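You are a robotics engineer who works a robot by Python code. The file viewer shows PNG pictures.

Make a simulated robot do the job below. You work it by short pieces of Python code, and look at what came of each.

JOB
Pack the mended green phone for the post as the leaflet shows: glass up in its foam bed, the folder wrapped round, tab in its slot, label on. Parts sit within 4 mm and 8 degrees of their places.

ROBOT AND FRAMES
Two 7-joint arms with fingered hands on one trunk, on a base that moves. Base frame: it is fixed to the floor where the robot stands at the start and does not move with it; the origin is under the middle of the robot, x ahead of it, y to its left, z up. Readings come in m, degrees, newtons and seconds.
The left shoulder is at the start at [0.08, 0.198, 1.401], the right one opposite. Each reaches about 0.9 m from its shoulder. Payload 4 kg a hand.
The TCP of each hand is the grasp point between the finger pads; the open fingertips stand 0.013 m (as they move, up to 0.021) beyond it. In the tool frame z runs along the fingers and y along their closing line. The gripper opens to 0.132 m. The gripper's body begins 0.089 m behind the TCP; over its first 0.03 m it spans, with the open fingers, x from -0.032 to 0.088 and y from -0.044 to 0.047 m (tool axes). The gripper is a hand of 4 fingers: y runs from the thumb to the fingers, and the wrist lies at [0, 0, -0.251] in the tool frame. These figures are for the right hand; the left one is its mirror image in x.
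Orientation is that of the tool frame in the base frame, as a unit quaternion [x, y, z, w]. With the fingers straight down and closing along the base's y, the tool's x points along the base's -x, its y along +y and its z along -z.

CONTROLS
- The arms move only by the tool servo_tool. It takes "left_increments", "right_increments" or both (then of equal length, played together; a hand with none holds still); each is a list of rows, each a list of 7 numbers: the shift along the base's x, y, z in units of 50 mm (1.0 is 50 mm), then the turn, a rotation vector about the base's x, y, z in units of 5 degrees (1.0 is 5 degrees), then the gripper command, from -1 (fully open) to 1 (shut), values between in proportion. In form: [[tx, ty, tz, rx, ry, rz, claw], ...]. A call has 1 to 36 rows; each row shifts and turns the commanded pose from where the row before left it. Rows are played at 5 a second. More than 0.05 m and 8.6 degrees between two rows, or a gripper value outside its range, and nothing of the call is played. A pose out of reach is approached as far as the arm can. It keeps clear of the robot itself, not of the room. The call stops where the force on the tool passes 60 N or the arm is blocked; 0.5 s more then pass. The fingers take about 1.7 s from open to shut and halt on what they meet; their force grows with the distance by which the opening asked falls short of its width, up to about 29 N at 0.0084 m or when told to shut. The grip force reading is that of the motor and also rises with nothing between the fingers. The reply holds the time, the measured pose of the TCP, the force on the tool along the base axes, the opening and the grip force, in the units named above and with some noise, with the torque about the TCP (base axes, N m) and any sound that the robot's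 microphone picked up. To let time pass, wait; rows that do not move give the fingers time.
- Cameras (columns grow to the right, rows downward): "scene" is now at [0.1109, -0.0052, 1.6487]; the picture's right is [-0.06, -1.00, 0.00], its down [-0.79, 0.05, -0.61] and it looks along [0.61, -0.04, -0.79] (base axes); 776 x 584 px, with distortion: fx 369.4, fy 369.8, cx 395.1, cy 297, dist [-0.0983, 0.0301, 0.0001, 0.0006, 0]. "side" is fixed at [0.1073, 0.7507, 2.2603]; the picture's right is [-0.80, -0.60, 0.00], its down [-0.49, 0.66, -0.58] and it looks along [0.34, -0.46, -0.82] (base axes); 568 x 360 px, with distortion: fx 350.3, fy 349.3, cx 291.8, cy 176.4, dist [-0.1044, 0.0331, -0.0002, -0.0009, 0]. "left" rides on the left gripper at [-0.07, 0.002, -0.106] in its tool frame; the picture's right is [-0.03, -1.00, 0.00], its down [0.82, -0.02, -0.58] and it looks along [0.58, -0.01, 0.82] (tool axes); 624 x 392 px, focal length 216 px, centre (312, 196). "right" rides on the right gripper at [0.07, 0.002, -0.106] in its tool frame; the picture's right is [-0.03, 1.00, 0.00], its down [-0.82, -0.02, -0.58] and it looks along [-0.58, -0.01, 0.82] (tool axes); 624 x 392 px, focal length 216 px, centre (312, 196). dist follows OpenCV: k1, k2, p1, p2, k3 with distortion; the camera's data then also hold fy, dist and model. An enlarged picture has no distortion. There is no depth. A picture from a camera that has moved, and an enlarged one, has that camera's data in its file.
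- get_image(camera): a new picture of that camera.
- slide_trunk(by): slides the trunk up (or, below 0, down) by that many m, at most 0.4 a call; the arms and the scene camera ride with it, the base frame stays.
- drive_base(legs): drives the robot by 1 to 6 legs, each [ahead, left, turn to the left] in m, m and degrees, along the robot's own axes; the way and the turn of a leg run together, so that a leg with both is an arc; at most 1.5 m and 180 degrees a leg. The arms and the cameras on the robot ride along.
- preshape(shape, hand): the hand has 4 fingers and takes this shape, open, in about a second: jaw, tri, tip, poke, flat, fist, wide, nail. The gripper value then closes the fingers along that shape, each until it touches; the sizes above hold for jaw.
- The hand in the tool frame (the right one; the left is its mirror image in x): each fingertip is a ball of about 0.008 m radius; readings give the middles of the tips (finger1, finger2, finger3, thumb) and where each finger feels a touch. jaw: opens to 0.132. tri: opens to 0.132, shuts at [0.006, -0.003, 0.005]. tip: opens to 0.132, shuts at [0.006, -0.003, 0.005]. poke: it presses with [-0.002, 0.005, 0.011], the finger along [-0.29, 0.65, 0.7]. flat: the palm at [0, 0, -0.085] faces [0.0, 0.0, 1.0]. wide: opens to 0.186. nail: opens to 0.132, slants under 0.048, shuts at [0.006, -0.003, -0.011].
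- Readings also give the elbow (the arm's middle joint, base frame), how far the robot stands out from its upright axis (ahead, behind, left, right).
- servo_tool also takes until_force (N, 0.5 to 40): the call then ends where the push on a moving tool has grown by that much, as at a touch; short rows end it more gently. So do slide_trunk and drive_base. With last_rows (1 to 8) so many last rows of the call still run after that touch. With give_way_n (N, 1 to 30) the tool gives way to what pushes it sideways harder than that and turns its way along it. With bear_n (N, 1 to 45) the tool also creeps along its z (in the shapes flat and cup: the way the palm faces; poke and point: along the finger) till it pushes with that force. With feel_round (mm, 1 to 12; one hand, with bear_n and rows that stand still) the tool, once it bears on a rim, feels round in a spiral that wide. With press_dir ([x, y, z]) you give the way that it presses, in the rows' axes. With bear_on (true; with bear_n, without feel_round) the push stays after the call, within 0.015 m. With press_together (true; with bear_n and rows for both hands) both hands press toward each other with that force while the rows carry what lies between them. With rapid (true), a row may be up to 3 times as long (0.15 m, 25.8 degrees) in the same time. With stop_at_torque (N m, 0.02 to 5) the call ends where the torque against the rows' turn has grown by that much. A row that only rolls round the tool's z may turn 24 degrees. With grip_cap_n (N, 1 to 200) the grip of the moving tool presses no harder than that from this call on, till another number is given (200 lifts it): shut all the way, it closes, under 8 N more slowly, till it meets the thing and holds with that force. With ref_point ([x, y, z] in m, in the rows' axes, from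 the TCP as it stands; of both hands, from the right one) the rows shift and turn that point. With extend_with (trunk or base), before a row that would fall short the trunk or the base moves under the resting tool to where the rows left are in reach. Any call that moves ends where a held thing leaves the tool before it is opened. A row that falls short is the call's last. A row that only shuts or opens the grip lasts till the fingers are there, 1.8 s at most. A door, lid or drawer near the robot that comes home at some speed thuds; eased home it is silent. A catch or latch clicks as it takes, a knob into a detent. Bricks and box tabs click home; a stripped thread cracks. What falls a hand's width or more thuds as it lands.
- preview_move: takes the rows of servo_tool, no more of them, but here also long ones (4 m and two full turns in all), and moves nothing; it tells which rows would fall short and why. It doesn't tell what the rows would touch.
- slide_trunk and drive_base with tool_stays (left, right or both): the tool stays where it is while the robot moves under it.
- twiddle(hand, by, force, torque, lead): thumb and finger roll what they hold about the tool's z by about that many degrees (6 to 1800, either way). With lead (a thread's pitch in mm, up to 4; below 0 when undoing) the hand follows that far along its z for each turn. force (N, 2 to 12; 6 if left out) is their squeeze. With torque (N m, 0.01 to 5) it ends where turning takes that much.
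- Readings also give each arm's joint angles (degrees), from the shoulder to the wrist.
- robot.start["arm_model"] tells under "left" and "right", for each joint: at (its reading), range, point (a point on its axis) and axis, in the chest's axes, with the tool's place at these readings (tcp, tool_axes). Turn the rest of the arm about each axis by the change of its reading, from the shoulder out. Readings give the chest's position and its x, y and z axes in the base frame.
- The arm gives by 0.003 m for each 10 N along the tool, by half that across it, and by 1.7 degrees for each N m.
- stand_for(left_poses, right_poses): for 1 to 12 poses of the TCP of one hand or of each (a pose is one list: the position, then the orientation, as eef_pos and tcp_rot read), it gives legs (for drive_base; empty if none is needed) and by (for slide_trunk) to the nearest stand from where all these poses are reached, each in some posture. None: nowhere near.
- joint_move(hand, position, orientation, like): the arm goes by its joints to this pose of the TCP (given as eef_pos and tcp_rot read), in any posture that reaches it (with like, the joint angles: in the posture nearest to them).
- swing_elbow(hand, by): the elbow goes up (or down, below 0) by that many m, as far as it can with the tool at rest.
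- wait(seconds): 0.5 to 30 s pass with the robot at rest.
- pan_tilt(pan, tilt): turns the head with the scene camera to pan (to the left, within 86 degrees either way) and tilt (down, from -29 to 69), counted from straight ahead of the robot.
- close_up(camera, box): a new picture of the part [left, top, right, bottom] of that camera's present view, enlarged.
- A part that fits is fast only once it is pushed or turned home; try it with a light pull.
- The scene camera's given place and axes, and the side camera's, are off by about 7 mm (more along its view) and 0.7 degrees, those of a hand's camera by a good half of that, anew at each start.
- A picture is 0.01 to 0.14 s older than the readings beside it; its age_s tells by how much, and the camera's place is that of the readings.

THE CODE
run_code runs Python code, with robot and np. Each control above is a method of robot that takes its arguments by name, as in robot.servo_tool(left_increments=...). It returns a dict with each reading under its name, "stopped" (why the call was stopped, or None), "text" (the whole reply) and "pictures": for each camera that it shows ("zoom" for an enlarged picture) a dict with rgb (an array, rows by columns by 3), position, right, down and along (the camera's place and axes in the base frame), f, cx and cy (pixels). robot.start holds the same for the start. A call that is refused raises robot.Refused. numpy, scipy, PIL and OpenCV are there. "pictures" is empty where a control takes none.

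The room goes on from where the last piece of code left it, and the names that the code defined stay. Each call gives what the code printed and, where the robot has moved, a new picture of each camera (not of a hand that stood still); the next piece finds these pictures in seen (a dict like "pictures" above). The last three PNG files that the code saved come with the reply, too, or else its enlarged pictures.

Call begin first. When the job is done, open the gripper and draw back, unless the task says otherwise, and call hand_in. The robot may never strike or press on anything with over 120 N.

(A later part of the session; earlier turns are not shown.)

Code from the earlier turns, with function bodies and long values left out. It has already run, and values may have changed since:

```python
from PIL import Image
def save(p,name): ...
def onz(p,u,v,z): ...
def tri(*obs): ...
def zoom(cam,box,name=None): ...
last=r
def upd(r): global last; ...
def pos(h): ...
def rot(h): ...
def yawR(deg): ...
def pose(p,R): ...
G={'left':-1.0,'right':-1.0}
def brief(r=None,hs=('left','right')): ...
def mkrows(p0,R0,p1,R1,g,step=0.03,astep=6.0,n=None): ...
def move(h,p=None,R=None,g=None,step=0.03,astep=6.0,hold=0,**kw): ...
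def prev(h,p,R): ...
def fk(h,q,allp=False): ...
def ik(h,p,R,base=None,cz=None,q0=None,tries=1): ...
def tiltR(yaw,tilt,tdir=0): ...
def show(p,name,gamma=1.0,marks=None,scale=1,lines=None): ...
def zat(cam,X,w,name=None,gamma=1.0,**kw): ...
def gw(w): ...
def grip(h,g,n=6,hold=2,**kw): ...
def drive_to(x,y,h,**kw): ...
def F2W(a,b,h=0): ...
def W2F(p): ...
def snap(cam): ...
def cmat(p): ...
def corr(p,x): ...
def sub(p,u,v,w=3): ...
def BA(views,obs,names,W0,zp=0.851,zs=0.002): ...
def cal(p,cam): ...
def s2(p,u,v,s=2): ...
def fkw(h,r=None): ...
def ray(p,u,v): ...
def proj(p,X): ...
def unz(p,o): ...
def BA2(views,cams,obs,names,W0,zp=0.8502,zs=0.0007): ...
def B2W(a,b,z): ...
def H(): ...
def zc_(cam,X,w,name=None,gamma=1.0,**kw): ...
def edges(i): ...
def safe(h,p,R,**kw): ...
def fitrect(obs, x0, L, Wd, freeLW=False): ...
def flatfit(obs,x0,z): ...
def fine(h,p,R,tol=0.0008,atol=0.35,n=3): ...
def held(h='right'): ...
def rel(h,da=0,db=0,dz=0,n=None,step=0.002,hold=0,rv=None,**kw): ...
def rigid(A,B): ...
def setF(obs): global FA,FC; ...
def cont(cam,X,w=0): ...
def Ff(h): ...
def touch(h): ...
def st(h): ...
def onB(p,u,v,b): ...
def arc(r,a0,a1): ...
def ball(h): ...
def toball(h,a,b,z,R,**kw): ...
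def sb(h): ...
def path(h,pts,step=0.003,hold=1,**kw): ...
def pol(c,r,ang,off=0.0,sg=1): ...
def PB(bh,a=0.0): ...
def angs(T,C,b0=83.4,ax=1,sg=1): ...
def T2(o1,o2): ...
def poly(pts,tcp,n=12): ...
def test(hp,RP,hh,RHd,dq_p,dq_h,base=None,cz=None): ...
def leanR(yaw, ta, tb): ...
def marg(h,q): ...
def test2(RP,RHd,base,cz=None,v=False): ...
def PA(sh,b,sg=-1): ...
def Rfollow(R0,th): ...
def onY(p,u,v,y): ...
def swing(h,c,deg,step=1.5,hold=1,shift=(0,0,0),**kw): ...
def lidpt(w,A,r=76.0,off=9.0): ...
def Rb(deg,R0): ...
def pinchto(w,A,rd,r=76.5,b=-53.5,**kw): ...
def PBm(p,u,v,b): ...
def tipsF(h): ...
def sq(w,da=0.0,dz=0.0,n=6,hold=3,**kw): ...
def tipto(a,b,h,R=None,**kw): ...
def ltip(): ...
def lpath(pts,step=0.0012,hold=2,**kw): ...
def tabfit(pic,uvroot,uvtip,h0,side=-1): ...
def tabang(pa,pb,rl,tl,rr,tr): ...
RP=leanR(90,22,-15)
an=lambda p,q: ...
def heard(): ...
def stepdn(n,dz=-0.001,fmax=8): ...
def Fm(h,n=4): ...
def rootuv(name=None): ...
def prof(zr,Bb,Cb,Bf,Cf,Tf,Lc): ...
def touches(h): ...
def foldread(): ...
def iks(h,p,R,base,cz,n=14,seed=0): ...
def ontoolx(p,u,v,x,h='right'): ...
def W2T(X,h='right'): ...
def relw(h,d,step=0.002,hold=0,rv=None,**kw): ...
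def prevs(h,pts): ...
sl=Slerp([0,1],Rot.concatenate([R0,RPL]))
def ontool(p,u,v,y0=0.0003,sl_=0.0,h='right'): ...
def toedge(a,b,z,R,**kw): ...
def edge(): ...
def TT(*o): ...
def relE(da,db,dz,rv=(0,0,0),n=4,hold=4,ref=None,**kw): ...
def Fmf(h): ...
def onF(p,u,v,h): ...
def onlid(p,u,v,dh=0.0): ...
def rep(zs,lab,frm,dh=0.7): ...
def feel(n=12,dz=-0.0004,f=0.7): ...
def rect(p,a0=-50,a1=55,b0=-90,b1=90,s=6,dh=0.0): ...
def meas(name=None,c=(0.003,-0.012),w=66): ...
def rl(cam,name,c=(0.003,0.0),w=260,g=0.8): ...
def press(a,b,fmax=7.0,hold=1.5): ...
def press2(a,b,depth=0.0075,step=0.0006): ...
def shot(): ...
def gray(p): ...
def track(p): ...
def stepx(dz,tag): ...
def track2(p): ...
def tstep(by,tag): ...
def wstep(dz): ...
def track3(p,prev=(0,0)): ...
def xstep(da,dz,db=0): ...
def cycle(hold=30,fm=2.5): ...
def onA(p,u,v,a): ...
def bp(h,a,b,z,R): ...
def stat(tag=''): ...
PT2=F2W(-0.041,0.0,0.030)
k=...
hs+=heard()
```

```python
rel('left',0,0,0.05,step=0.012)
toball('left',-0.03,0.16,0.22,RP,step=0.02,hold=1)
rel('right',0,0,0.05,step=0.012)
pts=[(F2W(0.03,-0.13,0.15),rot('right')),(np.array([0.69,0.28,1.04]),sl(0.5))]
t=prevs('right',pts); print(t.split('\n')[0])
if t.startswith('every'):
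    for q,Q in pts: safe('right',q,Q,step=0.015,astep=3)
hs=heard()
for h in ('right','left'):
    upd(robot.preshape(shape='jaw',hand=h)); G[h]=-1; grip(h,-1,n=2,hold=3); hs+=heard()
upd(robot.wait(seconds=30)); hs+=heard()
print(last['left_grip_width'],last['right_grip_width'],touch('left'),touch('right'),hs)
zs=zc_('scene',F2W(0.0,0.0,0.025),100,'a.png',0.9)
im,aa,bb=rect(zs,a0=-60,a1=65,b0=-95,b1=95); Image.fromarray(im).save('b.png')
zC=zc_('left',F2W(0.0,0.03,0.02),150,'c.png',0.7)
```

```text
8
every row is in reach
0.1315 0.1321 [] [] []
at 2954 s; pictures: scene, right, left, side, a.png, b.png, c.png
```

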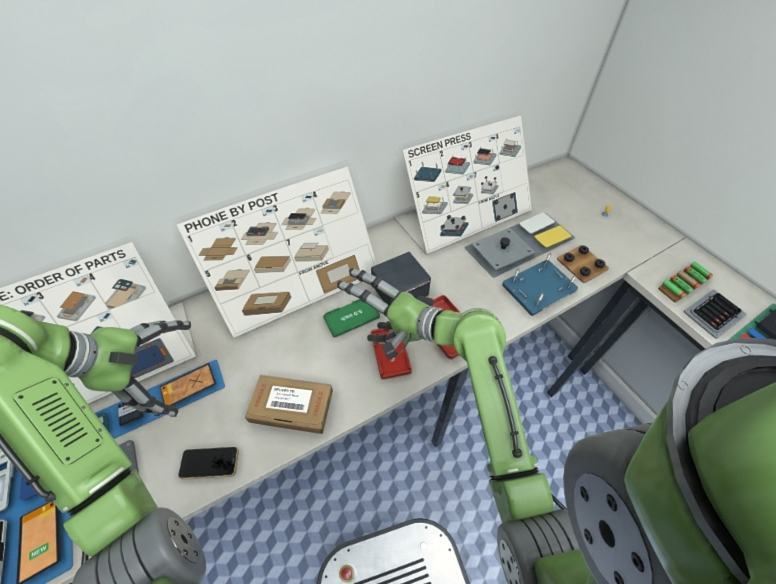

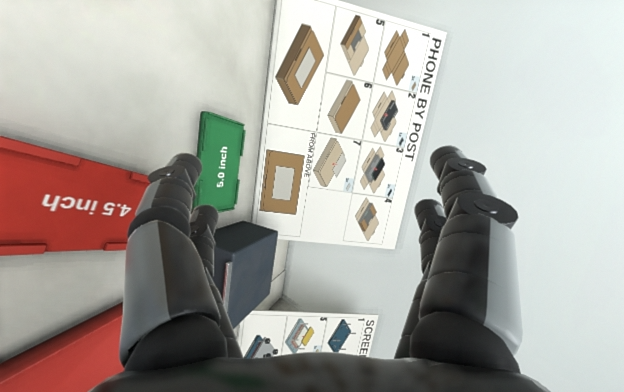

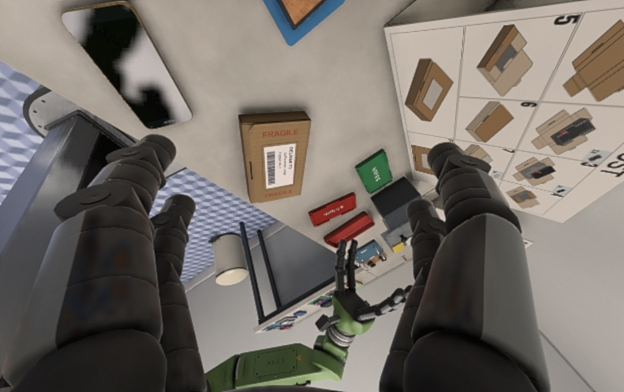

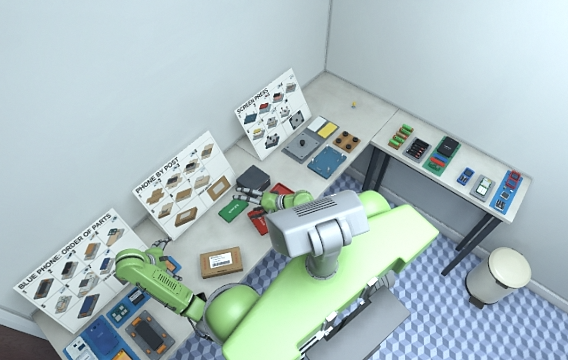

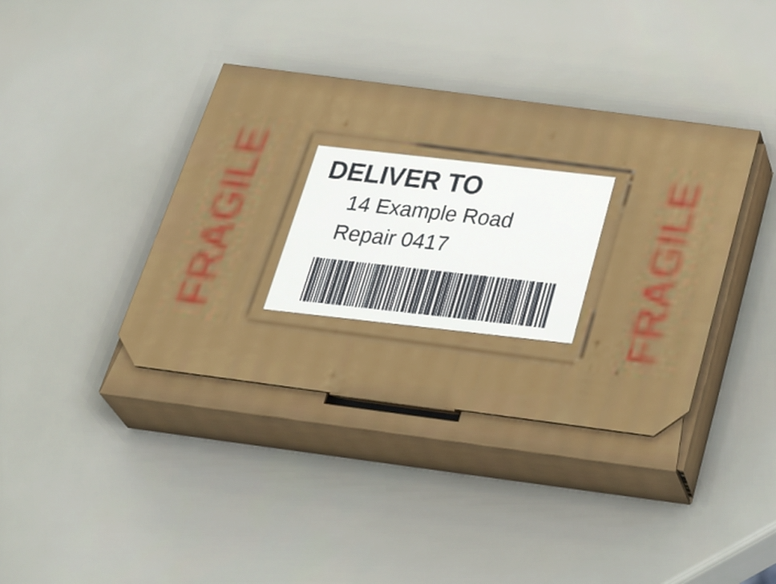

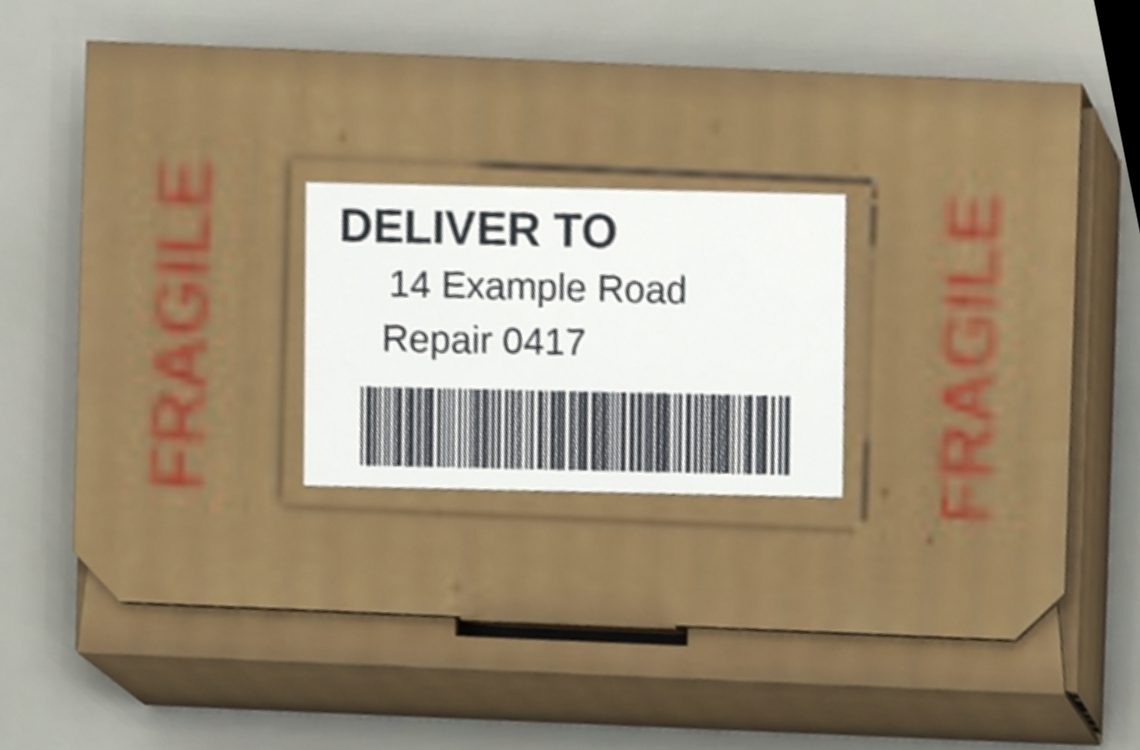

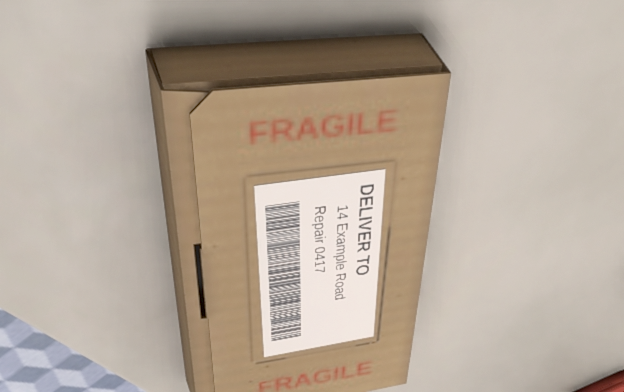

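Request:
hand_in()

```text
Handed in.
```

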